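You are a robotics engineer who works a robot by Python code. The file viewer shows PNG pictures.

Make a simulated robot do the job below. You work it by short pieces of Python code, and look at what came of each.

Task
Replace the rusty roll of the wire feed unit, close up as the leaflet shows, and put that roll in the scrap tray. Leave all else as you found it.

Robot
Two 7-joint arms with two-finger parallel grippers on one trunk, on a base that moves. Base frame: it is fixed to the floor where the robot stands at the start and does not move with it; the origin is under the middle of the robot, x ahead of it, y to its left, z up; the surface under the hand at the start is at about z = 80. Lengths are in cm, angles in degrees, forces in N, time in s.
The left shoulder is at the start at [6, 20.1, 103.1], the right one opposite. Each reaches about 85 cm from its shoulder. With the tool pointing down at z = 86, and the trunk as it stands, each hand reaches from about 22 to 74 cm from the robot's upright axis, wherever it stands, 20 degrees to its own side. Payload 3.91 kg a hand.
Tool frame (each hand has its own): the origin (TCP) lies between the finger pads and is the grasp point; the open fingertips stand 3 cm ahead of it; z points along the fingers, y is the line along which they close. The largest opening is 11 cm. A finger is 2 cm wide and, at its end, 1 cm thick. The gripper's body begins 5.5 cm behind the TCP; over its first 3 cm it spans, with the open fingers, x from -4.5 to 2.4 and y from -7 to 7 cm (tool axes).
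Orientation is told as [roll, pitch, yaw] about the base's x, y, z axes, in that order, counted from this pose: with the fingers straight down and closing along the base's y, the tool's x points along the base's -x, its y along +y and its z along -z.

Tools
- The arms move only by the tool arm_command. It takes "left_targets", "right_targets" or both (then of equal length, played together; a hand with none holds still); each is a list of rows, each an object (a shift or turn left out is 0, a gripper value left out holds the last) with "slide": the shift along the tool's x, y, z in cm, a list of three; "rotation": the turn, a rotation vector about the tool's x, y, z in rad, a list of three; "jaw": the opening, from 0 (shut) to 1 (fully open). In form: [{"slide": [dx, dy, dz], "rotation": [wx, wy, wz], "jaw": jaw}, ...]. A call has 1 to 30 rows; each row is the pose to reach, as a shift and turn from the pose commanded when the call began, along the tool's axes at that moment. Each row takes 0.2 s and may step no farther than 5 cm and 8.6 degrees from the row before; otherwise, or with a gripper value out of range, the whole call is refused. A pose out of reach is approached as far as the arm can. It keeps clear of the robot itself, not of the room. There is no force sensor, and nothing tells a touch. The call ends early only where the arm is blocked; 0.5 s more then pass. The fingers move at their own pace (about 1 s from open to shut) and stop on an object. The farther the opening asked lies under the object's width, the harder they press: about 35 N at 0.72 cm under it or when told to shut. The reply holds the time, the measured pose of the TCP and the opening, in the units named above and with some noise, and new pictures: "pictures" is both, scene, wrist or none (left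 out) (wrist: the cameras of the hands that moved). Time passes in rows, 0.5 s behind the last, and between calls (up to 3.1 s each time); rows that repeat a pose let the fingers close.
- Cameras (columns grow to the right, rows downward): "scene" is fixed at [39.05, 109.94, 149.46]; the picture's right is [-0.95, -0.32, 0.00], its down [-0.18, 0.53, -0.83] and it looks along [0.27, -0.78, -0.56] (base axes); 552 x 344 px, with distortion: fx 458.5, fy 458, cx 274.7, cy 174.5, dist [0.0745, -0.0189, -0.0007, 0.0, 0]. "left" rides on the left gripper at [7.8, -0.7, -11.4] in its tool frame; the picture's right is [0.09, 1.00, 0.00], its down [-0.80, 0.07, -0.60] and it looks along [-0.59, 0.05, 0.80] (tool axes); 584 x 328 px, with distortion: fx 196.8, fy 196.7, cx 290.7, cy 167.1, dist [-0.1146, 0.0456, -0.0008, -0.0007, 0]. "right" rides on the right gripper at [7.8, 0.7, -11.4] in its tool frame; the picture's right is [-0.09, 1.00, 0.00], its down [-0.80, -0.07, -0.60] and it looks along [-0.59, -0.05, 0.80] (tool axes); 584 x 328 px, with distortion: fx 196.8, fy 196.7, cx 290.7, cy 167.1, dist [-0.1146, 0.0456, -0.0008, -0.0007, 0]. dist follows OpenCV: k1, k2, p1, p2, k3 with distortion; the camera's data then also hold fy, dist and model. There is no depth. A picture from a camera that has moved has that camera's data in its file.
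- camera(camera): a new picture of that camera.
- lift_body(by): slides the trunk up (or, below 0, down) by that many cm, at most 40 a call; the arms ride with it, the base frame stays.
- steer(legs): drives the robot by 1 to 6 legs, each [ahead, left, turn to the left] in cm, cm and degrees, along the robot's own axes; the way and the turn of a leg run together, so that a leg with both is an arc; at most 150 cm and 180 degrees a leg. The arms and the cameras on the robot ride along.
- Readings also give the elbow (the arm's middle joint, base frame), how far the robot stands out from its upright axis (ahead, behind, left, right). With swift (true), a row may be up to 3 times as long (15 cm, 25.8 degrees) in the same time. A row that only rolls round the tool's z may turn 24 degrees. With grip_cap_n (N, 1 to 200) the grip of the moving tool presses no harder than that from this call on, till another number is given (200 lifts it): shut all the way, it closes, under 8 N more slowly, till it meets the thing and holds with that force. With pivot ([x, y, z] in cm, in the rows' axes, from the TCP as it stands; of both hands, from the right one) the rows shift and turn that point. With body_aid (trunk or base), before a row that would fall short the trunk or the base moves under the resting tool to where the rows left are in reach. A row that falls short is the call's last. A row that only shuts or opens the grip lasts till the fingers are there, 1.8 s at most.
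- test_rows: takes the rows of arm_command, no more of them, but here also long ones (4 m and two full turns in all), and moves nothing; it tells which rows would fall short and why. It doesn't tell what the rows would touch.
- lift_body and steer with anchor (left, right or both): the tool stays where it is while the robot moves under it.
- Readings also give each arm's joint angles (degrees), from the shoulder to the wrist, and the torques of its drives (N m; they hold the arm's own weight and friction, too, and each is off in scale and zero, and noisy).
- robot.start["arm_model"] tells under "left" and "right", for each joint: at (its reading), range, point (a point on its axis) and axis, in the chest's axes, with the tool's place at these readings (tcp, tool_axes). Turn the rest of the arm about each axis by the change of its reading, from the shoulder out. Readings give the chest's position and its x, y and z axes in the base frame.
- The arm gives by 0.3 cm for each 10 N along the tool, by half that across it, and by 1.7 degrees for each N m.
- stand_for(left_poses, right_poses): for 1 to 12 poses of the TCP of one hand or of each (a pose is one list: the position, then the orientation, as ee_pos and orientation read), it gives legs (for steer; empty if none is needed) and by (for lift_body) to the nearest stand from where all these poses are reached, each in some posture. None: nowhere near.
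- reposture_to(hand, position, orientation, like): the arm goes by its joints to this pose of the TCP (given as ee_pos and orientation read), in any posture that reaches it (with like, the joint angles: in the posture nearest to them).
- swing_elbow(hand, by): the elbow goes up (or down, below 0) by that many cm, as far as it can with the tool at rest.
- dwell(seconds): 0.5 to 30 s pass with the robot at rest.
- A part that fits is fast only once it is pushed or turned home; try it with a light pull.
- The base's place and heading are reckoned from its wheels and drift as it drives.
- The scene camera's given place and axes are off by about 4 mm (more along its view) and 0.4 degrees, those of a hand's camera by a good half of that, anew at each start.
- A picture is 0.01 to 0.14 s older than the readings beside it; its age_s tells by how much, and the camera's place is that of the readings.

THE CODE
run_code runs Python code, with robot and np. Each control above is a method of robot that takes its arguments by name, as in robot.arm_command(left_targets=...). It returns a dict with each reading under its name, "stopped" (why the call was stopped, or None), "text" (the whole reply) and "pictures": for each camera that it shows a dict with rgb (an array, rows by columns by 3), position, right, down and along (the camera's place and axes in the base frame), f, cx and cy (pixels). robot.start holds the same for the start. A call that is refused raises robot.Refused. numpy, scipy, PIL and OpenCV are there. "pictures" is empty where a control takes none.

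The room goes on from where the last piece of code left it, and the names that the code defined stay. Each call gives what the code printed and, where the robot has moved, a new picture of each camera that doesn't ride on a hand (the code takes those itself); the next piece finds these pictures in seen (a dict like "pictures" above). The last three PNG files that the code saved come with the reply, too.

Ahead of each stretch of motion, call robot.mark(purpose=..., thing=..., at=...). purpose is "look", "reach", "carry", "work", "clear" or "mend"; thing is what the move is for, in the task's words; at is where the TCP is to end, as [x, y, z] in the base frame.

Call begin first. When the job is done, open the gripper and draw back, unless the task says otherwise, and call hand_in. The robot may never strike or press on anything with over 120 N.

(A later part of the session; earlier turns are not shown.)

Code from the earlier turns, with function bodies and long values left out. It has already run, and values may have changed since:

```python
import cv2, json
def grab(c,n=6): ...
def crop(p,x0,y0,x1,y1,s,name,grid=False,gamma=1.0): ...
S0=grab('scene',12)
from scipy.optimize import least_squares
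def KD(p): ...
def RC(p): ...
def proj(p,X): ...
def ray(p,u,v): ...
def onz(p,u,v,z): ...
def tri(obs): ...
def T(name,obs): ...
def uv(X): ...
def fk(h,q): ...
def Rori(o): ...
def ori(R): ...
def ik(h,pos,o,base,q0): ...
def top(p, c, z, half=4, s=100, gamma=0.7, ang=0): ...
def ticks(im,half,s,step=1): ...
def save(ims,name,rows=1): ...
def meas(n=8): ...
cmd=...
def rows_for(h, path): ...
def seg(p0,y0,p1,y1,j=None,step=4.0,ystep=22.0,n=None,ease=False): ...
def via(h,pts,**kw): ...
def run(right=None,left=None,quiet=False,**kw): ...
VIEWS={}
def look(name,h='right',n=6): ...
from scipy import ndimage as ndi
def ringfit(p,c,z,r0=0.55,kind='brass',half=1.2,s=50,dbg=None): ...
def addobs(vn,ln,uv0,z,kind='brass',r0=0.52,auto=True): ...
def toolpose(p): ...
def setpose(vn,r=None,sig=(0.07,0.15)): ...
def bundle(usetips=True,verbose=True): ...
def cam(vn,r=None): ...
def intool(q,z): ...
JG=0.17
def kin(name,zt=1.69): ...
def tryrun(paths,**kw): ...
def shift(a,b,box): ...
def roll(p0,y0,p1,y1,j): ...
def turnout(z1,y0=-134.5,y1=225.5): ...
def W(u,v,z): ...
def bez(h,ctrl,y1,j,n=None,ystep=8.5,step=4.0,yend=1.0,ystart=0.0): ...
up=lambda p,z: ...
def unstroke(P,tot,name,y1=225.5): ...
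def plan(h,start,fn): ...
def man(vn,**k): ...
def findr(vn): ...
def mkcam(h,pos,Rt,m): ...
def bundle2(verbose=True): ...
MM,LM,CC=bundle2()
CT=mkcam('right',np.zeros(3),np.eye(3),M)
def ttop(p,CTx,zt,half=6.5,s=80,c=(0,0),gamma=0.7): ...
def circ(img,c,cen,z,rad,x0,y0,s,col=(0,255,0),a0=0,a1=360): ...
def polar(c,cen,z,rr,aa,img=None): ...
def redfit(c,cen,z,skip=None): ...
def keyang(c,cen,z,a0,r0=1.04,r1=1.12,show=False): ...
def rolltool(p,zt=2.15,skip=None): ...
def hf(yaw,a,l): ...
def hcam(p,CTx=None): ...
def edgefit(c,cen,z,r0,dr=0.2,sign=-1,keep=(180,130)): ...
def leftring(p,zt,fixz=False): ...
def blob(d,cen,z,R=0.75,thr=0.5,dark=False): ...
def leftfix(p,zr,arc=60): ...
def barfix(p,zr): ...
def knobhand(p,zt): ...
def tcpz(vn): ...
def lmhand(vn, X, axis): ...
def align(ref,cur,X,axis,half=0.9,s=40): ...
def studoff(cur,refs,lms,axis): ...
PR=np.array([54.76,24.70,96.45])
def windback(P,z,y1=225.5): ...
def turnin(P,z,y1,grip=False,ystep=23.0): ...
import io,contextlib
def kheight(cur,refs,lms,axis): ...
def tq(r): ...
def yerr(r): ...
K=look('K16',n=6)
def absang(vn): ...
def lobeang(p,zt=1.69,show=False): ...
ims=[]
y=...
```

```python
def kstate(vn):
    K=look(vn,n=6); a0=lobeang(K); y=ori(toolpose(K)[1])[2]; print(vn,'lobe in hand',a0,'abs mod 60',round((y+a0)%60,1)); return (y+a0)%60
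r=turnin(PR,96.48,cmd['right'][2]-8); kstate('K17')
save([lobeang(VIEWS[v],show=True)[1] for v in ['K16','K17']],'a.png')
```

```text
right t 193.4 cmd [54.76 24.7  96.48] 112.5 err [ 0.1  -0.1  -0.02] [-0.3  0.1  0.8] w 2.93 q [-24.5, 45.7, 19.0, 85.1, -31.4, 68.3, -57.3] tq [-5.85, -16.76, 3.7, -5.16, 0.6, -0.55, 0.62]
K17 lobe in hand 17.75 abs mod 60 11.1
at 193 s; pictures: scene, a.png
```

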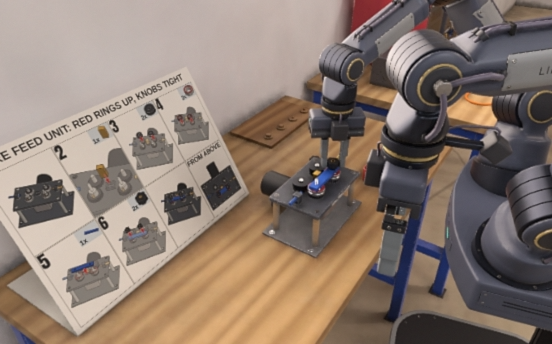

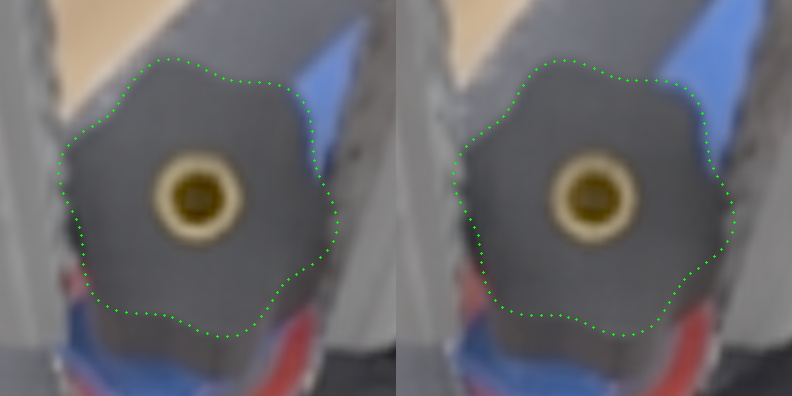

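```python
r=turnin(PR,96.48,cmd['right'][2]-10); kstate('K18')
save([lobeang(VIEWS[v],show=True)[1] for v in ['K17','K18']],'a.png')
```

```text
right t 194.0 cmd [54.76 24.7  96.48] 102.5 err [-0.08  0.11  0.08] [-0.4  0.2  0.6] w 2.96 q [-26.0, 45.4, 16.8, 85.0, -29.7, 67.9, -48.2] tq [-5.55, -17.73, 2.91, -5.87, 0.25, -0.14, 0.55]
K18 lobe in hand 22.5 abs mod 60 5.6
at 194 s; pictures: scene, a.png
```

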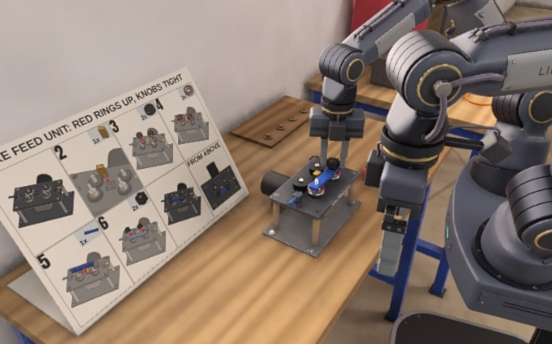

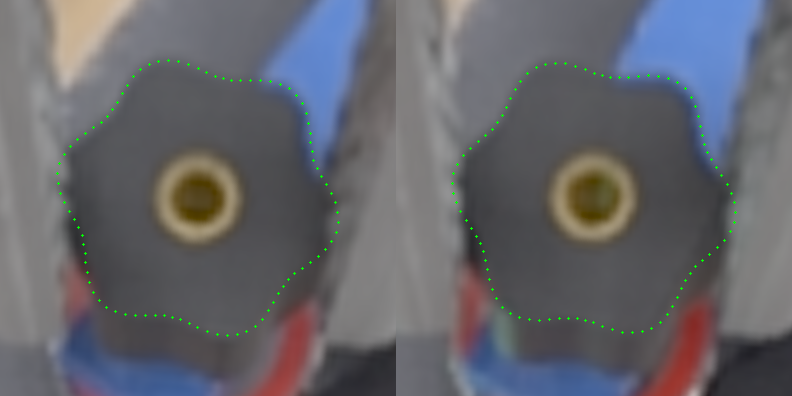

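```python
robot.mark(purpose='clear',thing='right knob',at=[float(PR[0]),float(PR[1]),99.5])
y=cmd['right'][2]
r=run(right=[(up(PR,96.5),y,0.40)]); kstate('K19')
kl=W(59.95,20.9,0)
robot.mark(purpose='reach',thing='left knob',at=[float(kl[0]),float(kl[1]),83.7])
a=[(up(PR,99.3),y,0.40)]
b=plan('right',(a[-1][0],y),lambda:bez('right',[up(PR,102),up(kl,103),up(kl,99),up(kl,87.5)],120.5,0.40,step=3.8))
print([tuple(uv(p[0]).round(1).tolist()) for p in b])
r=run(right=a+b+[(up(kl,86.0),120.5,0.40)])
M1=look('M1',n=8); o=knobhand(M1,tcpz('M1')-82.05); print(lobeang(M1,tcpz('M1')-82.05))
_=crop(M1,200,50,400,190,6,'a.png',10,0.8)
```

```text
right t 194.9 cmd [54.76 24.7  96.5 ] 102.5 err [-0.01 -0.08  0.16] [-0.2  0.2 -0.1] w 4.38 q [-26.0, 45.2, 16.6, 85.2, -29.7, 67.6, -47.5] tq [-4.89, -15.78, 2.76, -3.98, 0.03, 0.03, 0.08]
K19 lobe in hand 22.5 abs mod 60 4.8
[(48.6, 35.4, 100.8), (50.7, 32.7, 101.2), (52.9, 29.9, 101.3), (55.0, 27.2, 100.8), (57.1, 24.5, 99.8), (58.8, 22.4, 97.7), (59.7, 21.3, 94.5), (59.9, 20.9, 91.0), (60.0, 20.9, 87.5)]
right t 197.5 cmd [63.29  5.04 86.  ] 120.5 err [-0.04 -0.2   0.3 ] [ 0.   0.1 -0.1] w 4.38 q [1.3, 47.2, 13.7, 87.3, -37.0, 55.6, -88.1] tq [-5.96, -16.48, 2.84, -3.13, -0.06, 0.01, 0.12]
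knob in hand (ahead,left) [0.11, -0.146] px [288.86 130.56] r 0.46 sd 0.015
13.75
at 197 s; pictures: scene, a.png
```

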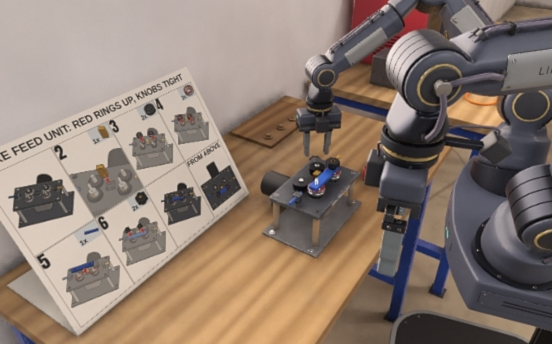

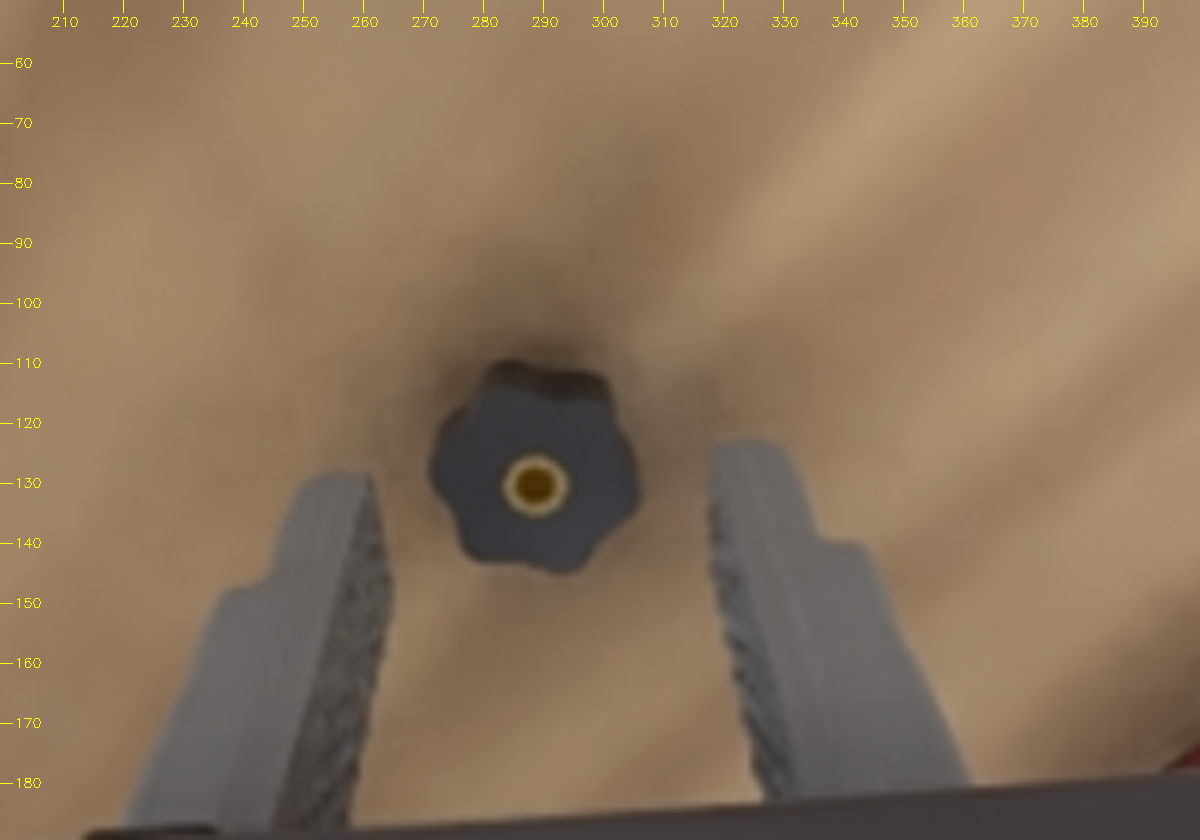

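```python
YK=119.5
PK=up(kl+hf(120.5,*o)*0.4,83.65)
r=run(right=[(up(PK,z),YK,0.38) for z in [85.0,84.2,83.65]])
M2=look('M2',n=8); o=knobhand(M2,1.69); print(tcpz('M2'),lobeang(M2))
```

```text
right t 199.1 cmd [63.32  5.1  83.65] 119.5 err [-0.01 -0.1   0.16] [-0.   0.1 -0. ] w 4.17 q [1.4, 50.0, 12.4, 87.3, -38.1, 52.7, -86.5] tq [-6.2, -17.02, 2.95, -3.1, 0.01, 0.05, 0.08]
knob in hand (ahead,left) [0.041, -0.024] px [290.19 144.44] r 0.457 sd 0.012
83.78888654105532 19.5
at 199 s; pictures: scene
```

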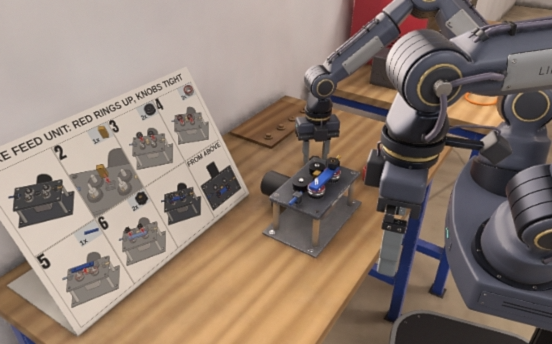

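```python
r=run(right=[(PK,YK,JG)])
M3=look('M3',n=8); o=knobhand(M3,1.69); a0,im=lobeang(M3,show=True); print(tcpz('M3'),a0)
save([lobeang(M2,show=True)[1],im],'a.png')
```

```text
right t 200.0 cmd [63.32  5.1  83.65] 119.5 err [-0.02 -0.09  0.19] [-0.   0.1 -0. ] w 2.91 q [1.3, 50.0, 12.4, 87.3, -38.1, 52.8, -86.5] tq [-6.07, -15.98, 3.02, -2.86, 0.05, 0.09, 0.11]
knob in hand (ahead,left) [0.009, 0.009] px [290.59 144.05] r 0.456 sd 0.011
83.82284312403348 16.5
at 200 s; pictures: scene, a.png
```

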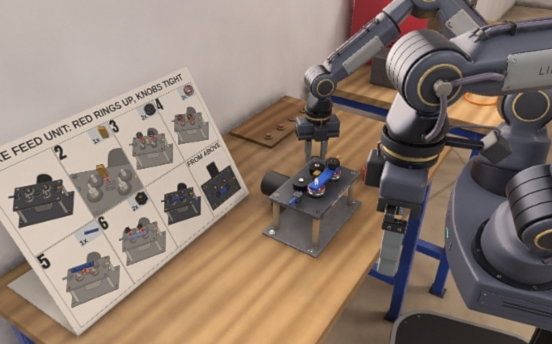

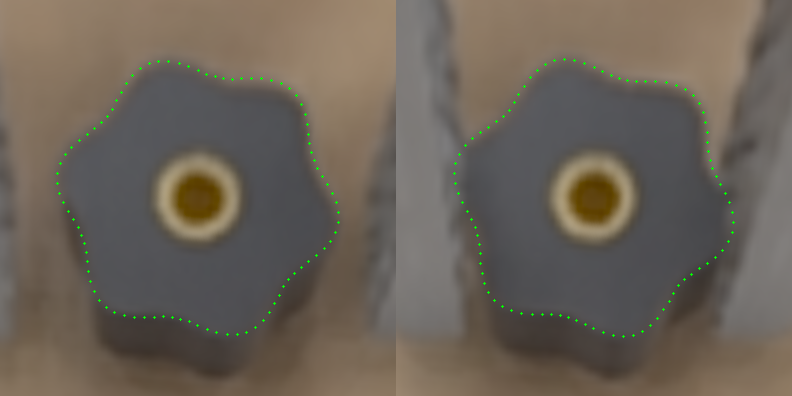

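```python
hubL=up((LM['kL']+LM['sL'])/2,92.1)
PLc=np.array([56.57,31.62,96.45])
robot.mark(purpose='carry',thing='left knob',at=[float(PLc[0]),float(PLc[1]),97.0])
a=[(up(PK,85.5),YK,JG),(up(PK,88.5),YK,JG)]
b=plan('right',(a[-1][0],YK),lambda:bez('right',[up(PK,103),up(PK,102),up(PLc,104),up(PLc,99.6)],225.5,JG))
print([tuple(uv(p[0]).round(1).tolist()) for p in b])
r=run(right=a+b+[(up(PLc,98.6),225.5,JG),(up(PLc,98.2),225.5,JG)])
M4=look('M4',n=10); LMS=(('pL',0.9),('pR',0.9))
o=studoff('M4',['H1','H2','H3','H4'],LMS,hubL)
for l,h in LMS: print(l,align('H1','M4',LM[l],hubL,h),align('H4','M4',LM[l],hubL,h))
save([crop(VIEWS[v],230,60,390,185,5,'t.png',10,0.7) for v in ['H4','M4']],'a.png')
```

```text
[(60.0, 21.0, 91.4), (59.9, 21.1, 94.3), (59.6, 21.7, 97.1), (58.8, 23.2, 99.5), (57.5, 25.4, 100.9), (56.2, 27.8, 101.6), (54.8, 30.4, 102.0), (53.4, 32.9, 102.2), (52.0, 35.4, 102.2), (50.5, 38.0, 102.1), (49.1, 40.5, 101.8), (47.8, 43.0, 101.3), (46.7, 44.9, 99.6)]
right t 203.8 cmd [56.57 31.62 98.2 ] 225.5 err [ 0.13 -0.06  0.11] [ 0.1  0.1 -0.1] w 2.91 q [-21.7, 59.0, 38.8, 68.8, -45.9, 82.0, -160.4] tq [-6.18, -17.95, 3.95, -3.92, -0.07, 0.13, 0.13]
knob in hand (ahead,left) [0.007, 0.006] px [290.54 144.03] r 0.46 sd 0.012
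knob in hand (ahead,left) [-0.004, -0.006] px [290.37 143.91] r 0.466 sd 0.014
knob in hand (ahead,left) [-0.034, -0.007] px [290.32 143.59] r 0.464 sd 0.016
knob in hand (ahead,left) [0.135, -0.006] px [290.53 145.48] r 0.468 sd 0.014
knob in hand (ahead,left) [0.082, -0.002] px [290.53 144.88] r 0.461 sd 0.014
stud - knob [0.046, -0.069] sd [0.036, 0.015] 8 z 98.22
pL (array([ 0.07, -0.07]), 0.9768927097320557) (array([-0.07, -0.07]), 0.9904835224151611)
pR (array([ 0.05, -0.03]), 0.9887230396270752) (array([-0.1 , -0.05]), 0.9910579323768616)
at 204 s; pictures: scene, t.png, a.png
```

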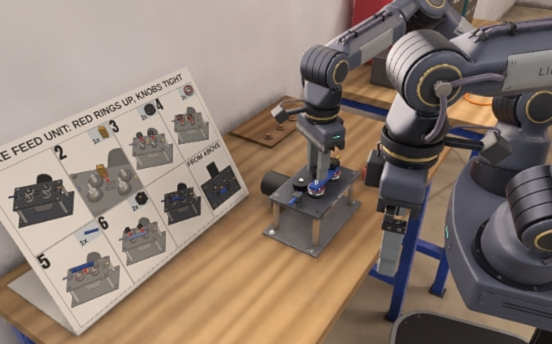

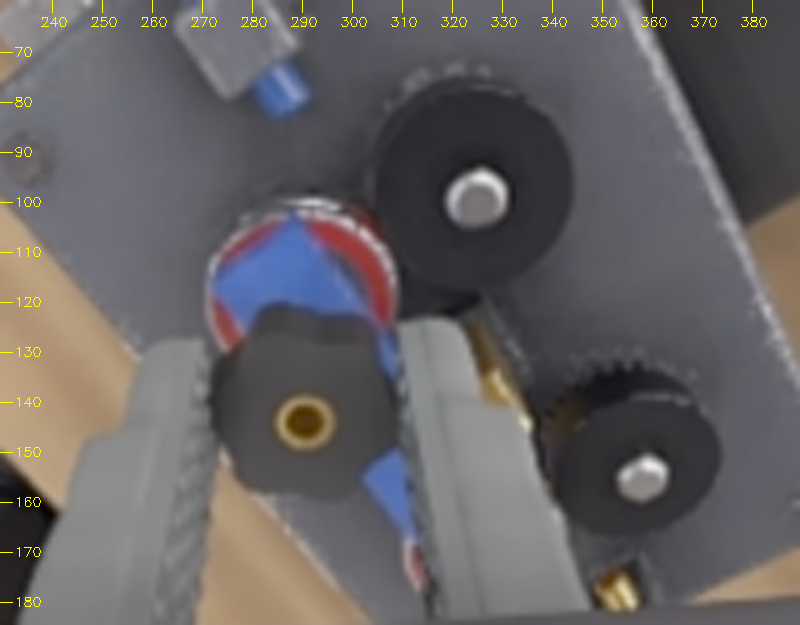

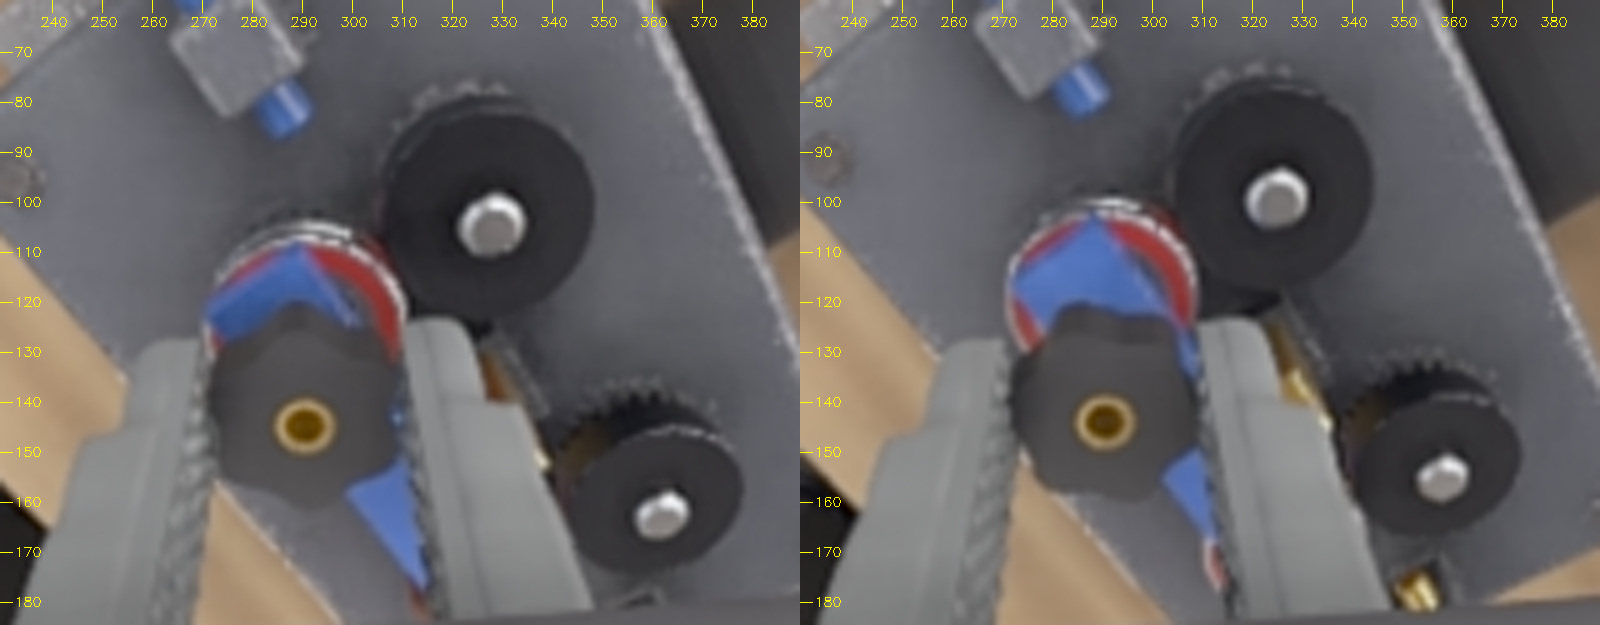

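```python
PL2=PLc+hf(225.5,*o)*0.7
r=run(right=[(up(PL2,z),225.5,JG) for z in [98.0,97.8,97.6,97.35]])
M5=look('M5',n=8); o=studoff('M5',['H1','H2','H3','H4'],LMS,hubL)
```

```text
right t 204.9 cmd [56.51 31.63 97.35] 225.5 err [0.16 0.02 0.18] [ 0.2 -0.1 -0.1] w 2.91 q [-21.4, 59.3, 38.5, 69.6, -46.2, 80.8, -160.0] tq [-5.52, -17.56, 3.47, -2.81, -0.04, 0.61, 0.14]
knob in hand (ahead,left) [0.011, 0.006] px [290.55 144.08] r 0.459 sd 0.011
stud - knob [0.024, -0.039] sd [0.037, 0.024] 8 z 97.44
at 205 s; pictures: scene
```

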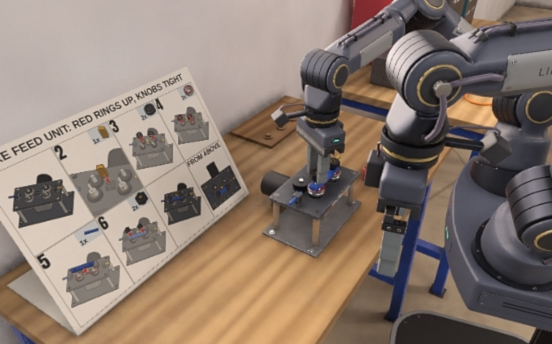

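```python
PLc=np.array([56.58,31.63,96.45])
robot.mark(purpose='work',thing='left knob',at=[float(x) for x in PLc])
r=run(right=[(up((PLc+PL2)/2,97.1),225.5,JG),(up(PLc,96.9),225.5,JG),(up(PLc,96.72),225.5,JG)])
M6=look('M6',n=6); h6=kheight('M6',['H1','H2','H3','H4'],LMS,hubL); print(h6)
if h6[1]<97.2:
    r=run(right=roll(up(PLc,96.72),225.5,up(PLc,96.64),-134.5,JG)); tinL=360
    M7=look('M7',n=4); print(kheight('M7',['H1','H2','H3','H4'],LMS,hubL))
    r=run(right=[(up(PLc,97.2),-134.5,JG)])
    M8=look('M8',n=4); print(tcpz('M8'),shift('M7','M8',(305,80,350,120)))
for n_ in ['H1','H2','H3','H4']: print(n_,kheight(n_,['H1','H2','H3','H4'],LMS,hubL))
```

```text
right t 205.7 cmd [56.58 31.63 96.72] 225.5 err [0.02 0.14 0.48] [ 0.1  0.  -0.1] w 2.91 q [-21.4, 59.7, 38.3, 69.6, -46.3, 80.5, -160.0] tq [-3.85, -14.95, 1.42, -2.58, -0.58, 0.71, 0.08]
(np.float64(96.961), np.float64(97.089))
right t 209.5 cmd [56.58 31.63 96.64] -134.5 err [0.07 0.01 0.36] [ 0.2 -0.1  0.1] w 2.91 q [-60.5, 59.3, -37.0, 69.7, 16.2, 70.5, 163.3] tq [-3.85, -13.99, -2.05, -2.62, -0.21, 0.33, 0.13]
(np.float64(96.801), np.float64(96.971))
right t 209.9 cmd [56.58 31.63 97.2 ] -134.5 err [ 0.08  0.   -0.2 ] [0.2 0.1 0. ] w 2.91 q [-60.6, 59.2, -37.0, 69.8, 16.2, 70.6, 163.3] tq [-4.16, -19.54, -3.35, -5.01, -0.67, 0.68, 0.08]
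96.9702114468374 (array([ 0.02, -0.02], dtype=float32), 0.995)
H1 (np.float64(96.623), np.float64(96.635))
H2 (np.float64(96.723), np.float64(96.698))
H3 (np.float64(96.862), np.float64(96.788))
H4 (np.float64(96.908), np.float64(96.995))
at 210 s; pictures: scene
```

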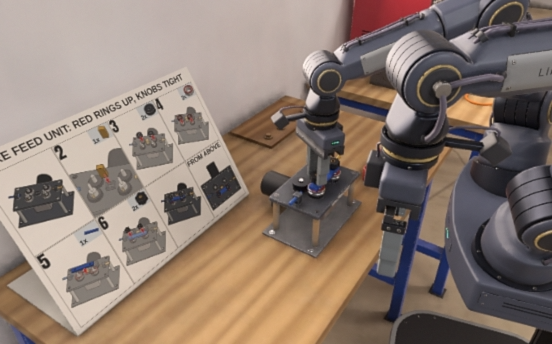

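```python
for z,y1 in [(96.83,-134.5),(96.72,-134.5),(96.61,-104.5)]:
    windback(PLc,z); r=turnin(PLc,z-0.12,y1,True); tinL+=225.5-y1
    kstate(f'M{tinL}'); print(tinL,tcpz(f'M{tinL}'))
    if abs(tq(r)-0.12)>0.13: break
```

```text
right t 214.3 cmd [56.58 31.63 96.83] 225.5 err [0.09 0.06 0.2 ] [-0.4  0.2  0.1] w 4.14 q [-21.5, 60.0, 38.1, 69.2, -46.4, 80.9, -160.5] tq [-5.45, -18.15, 4.38, -3.3, 0.0, 0.12, 0.09]
right t 218.6 cmd [56.58 31.63 96.71] -134.5 err [0.05 0.15 0.26] [0.1 0.  0. ] w 2.91 q [-60.5, 59.5, -37.0, 69.9, 16.4, 70.3, 163.3] tq [-3.81, -15.5, -2.72, -4.65, -0.46, -0.02, 0.15]
M720.0 lobe in hand 15.75 abs mod 60 1.2
720.0 96.89139732112781
right t 223.2 cmd [56.58 31.63 96.72] 225.5 err [ 0.09 -0.13  0.17] [-0.2  0.1  0. ] w 4.08 q [-21.2, 59.7, 38.1, 70.2, -46.6, 80.1, -160.1] tq [-6.17, -17.75, 3.9, -3.77, 0.1, 0.06, 0.13]
right t 227.5 cmd [56.58 31.63 96.6 ] -134.5 err [-0.08 -0.07  0.1 ] [-0.1 -0.1 -0.4] w 2.88 q [-61.0, 59.7, -37.6, 70.4, 16.7, 69.9, 163.4] tq [-5.22, -17.07, -1.84, -6.89, 0.38, -0.76, 0.15]
M1080.0 lobe in hand 15.5 abs mod 60 0.6
1080.0 96.67299964737606
right t 231.9 cmd [56.58 31.63 96.61] 225.5 err [-0.03 -0.19 -0.01] [-0.4 -0.1  0. ] w 4.1 q [-20.7, 60.3, 39.5, 70.3, -47.9, 80.6, -159.2] tq [-5.94, -18.08, 4.05, -3.93, 0.1, 0.11, 0.1]
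right t 236.0 cmd [56.58 31.63 96.49] -104.5 err [-0.08 -0.03  0.04] [ 0.2  0.  -0.5] w 2.91 q [-57.5, 57.7, -30.7, 70.4, 10.4, 68.9, 137.3] tq [-4.02, -16.98, -2.41, -5.81, -0.39, -0.01, 0.13]
M1410.0 lobe in hand 14.5 abs mod 60 29.5
1410.0 96.5676729053116
at 236 s; pictures: scene
```

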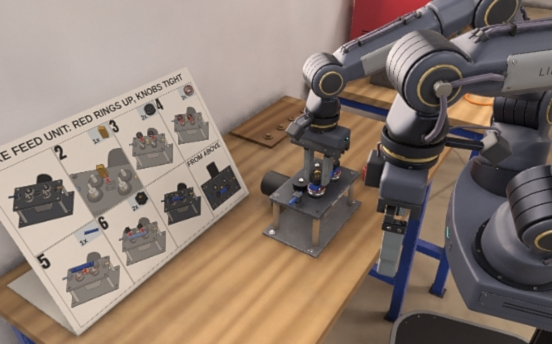

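```python
windback(PLc,96.48,75.5)
t=40; r=turnin(PLc,96.46,75.5-t,True); kstate('M20')
i=0
while tq(r)<0.3 and t<170:
    t+=20; r=turnin(PLc,96.45,75.5-t); i+=1; kstate(f'M2{i}')
print('turned',t,tq(r),yerr(r))
```

```text
right t 238.6 cmd [56.58 31.63 96.48] 75.5 err [0.05 0.06 0.13] [-0.   0.2  0.2] w 4.12 q [-35.7, 54.6, 10.0, 70.0, -24.0, 71.8, -22.2] tq [-5.35, -17.61, 1.8, -4.62, -0.06, 0.17, 0.07]
right t 240.0 cmd [56.58 31.63 96.46] 35.5 err [-0.01  0.    0.03] [0.1 0.3 0.1] w 2.9 q [-40.4, 54.3, 1.2, 70.0, -16.8, 70.1, 13.5] tq [-4.95, -17.73, 0.55, -6.46, -0.47, -0.3, 0.27]
M20 lobe in hand 17.25 abs mod 60 53.0
right t 240.6 cmd [56.58 31.63 96.45] 15.5 err [0.01 0.01 0.03] [-0.1  0.4  0.6] w 2.9 q [-42.7, 54.4, -3.1, 69.8, -13.1, 69.8, 30.8] tq [-4.11, -18.36, 0.11, -5.85, -0.23, -0.52, 0.56]
M21 lobe in hand 16.75 abs mod 60 32.8
turned 60 0.56 0.5999999999999943
at 241 s; pictures: scene
```

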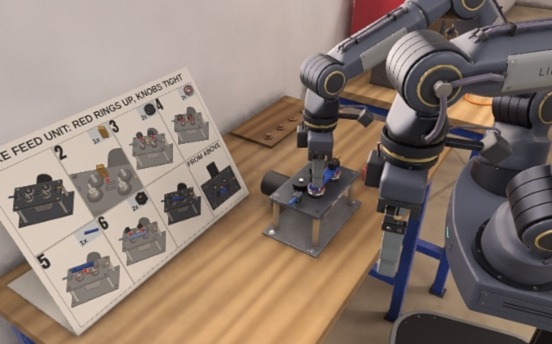

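```python
r=turnin(PLc,96.45,cmd['right'][2]-16); kstate('M30')
save([lobeang(VIEWS[v],show=True)[1] for v in ['M21','M30']],'a.png')
```

```text
right t 241.2 cmd [56.58 31.63 96.45] -0.5 err [0.03 0.04 0.05] [-0.1  0.1  1. ] w 2.94 q [-44.9, 54.4, -6.7, 70.1, -10.4, 69.1, 44.9] tq [-3.9, -17.51, 0.36, -5.57, 0.1, 0.23, 0.67]
M30 lobe in hand 21.5 abs mod 60 21.8
at 241 s; pictures: scene, a.png
```

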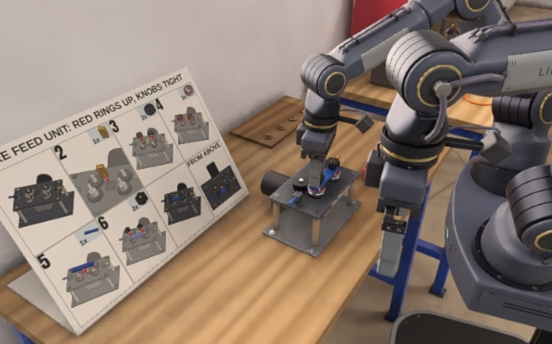

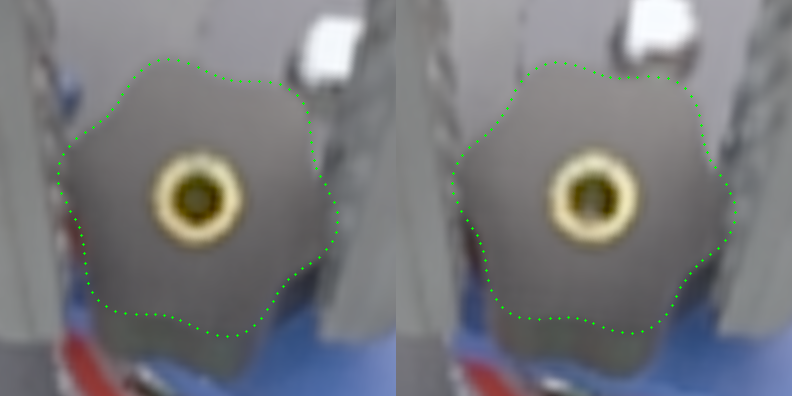

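```python
end=np.array([47.5,19.0,110.0])
robot.mark(purpose='clear',thing='left knob',at=[float(x) for x in end])
y=cmd['right'][2]
a=[(up(PLc,96.45),y,0.42),(up(PLc,99.0),y,0.42)]
b=plan('right',(a[-1][0],y),lambda:bez('right',[up(PLc,107),end],0.0,1.0,step=3.8))
r=run(right=a+b)
F1=look('F1',n=10); FL=look('FL','left',8); SF=grab('scene',10)
_=crop(F1,140,0,440,190,5,'a.png',20,0.7)
save([crop(S,270,140,370,225,8,'t.png',False,0.7) for S in [S0,SF]],'b.png')
_=crop(FL,0,90,200,220,6,'c.png',20,0.7)
```

```text
right t 243.9 cmd [ 47.5  19.  110. ] 0.0 err [-0.01  0.06  0.  ] [-0.1  0.2 -0.3] w 10.98 q [-47.7, 22.8, -7.8, 90.2, -12.3, 80.7, 43.9] tq [-3.74, -8.93, 1.19, -5.74, 0.09, 0.18, 0.12]
at 244 s; pictures: scene, t.png, b.png, c.png
```

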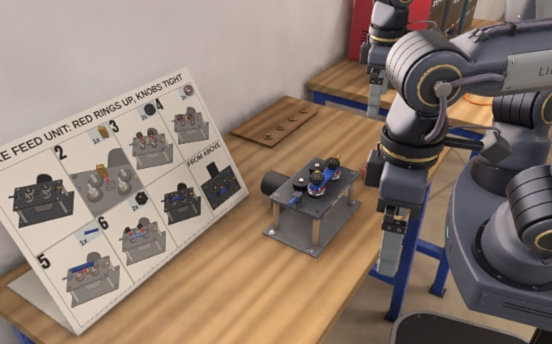

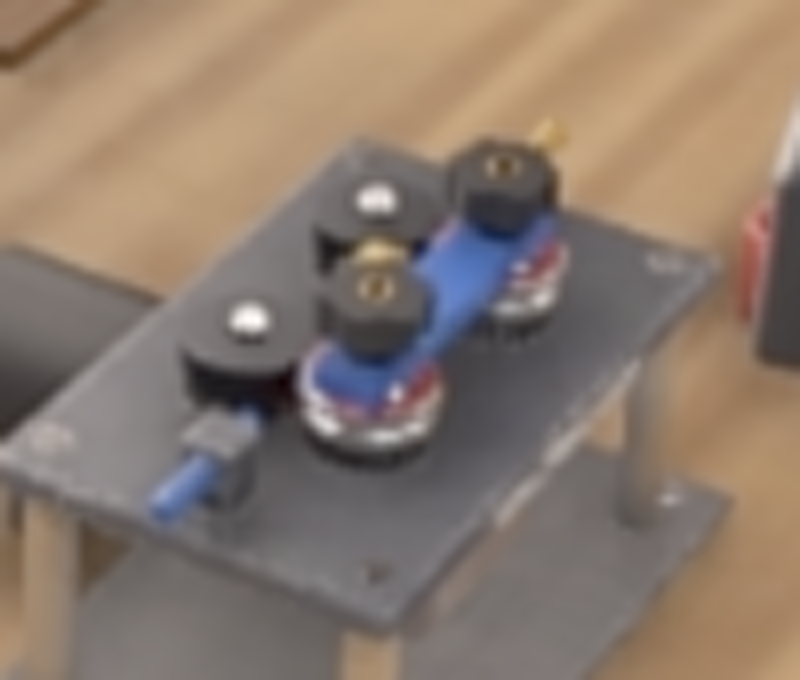

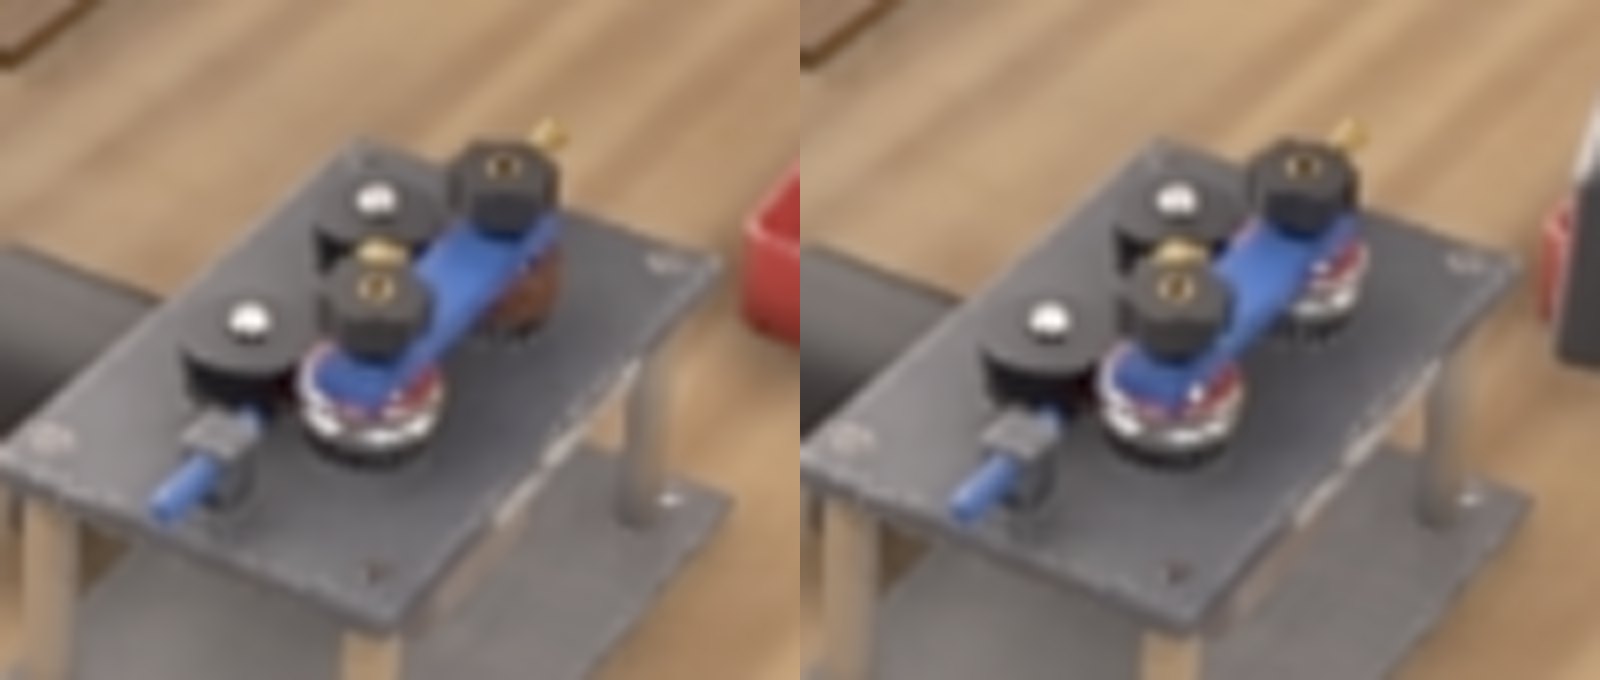

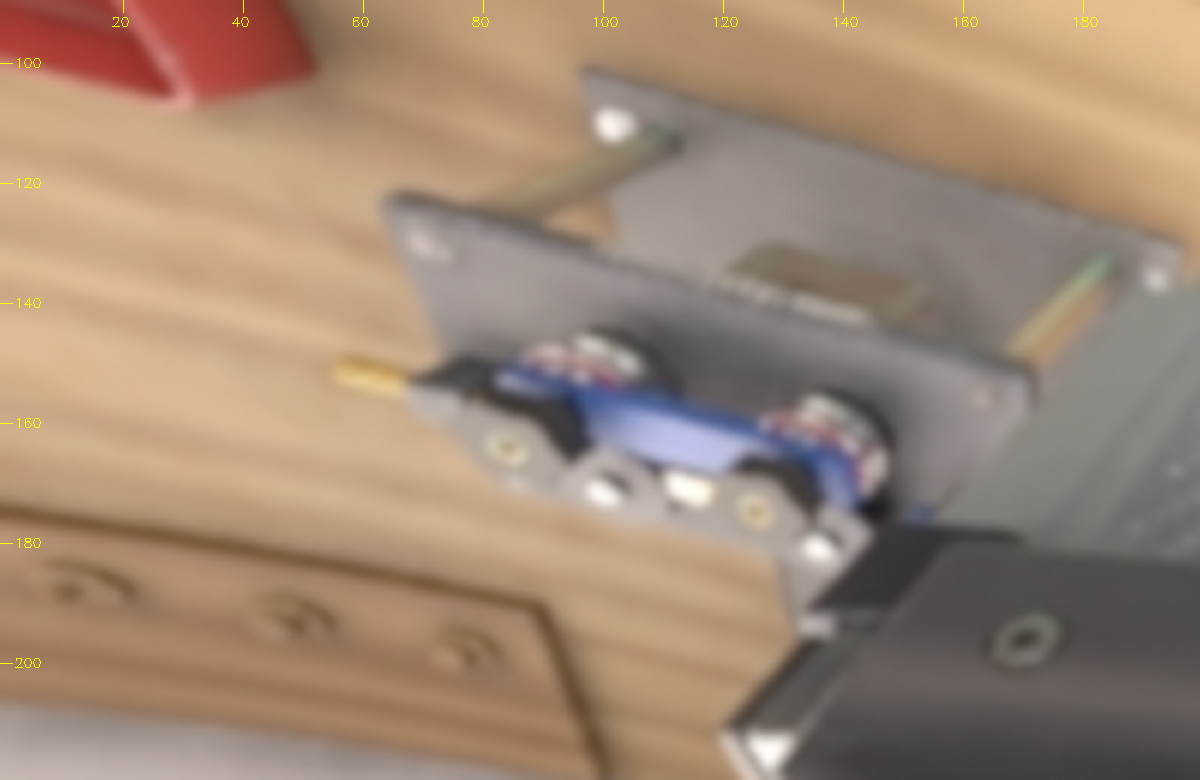

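```python
VIEWS['SF']=SF
print('knob R',shift('S0','SF',(328,157,337,164)),'knob L',shift('S0','SF',(312,172,321,179)),'pin',shift('S0','SF',(296,175,306,184)),'guide',shift('S0','SF',(312,168,323,174)))
_=crop(F1,140,0,440,190,5,'a.png',20,0.7)
```

```text
knob R (array([0.08, 0.01], dtype=float32), 0.971) knob L (array([-0.22, -0.01], dtype=float32), 0.916) pin (array([ 0.02, -0.02], dtype=float32), 1.0) guide (array([-0.15, -0.05], dtype=float32), 0.984)
at 244 s; pictures: a.png
```

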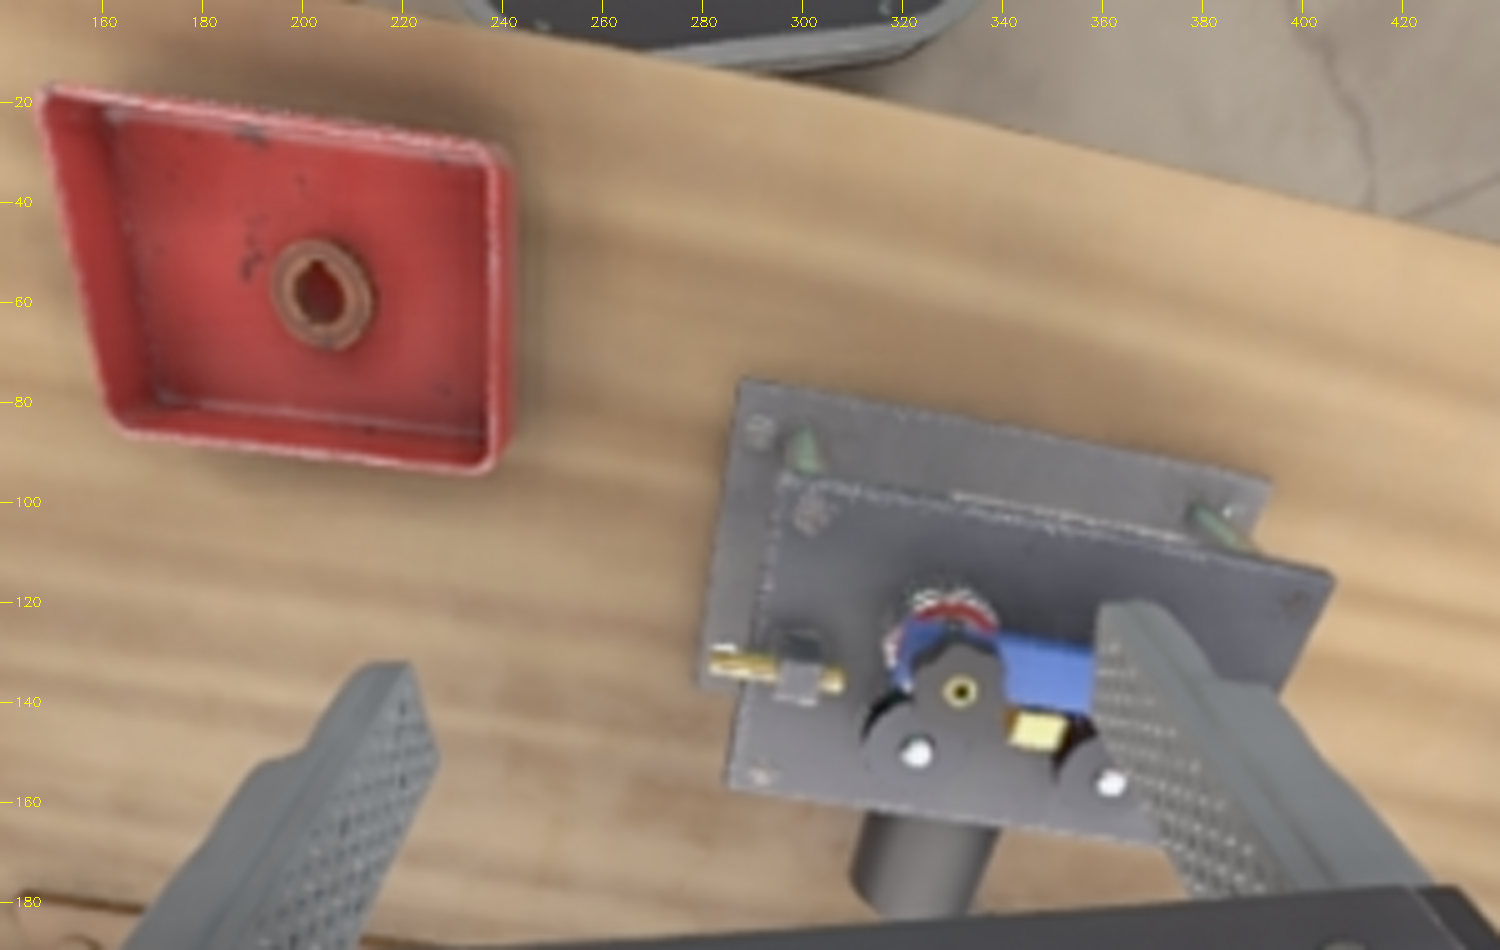

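Request:
hand_in()

```text
Handed in.
```

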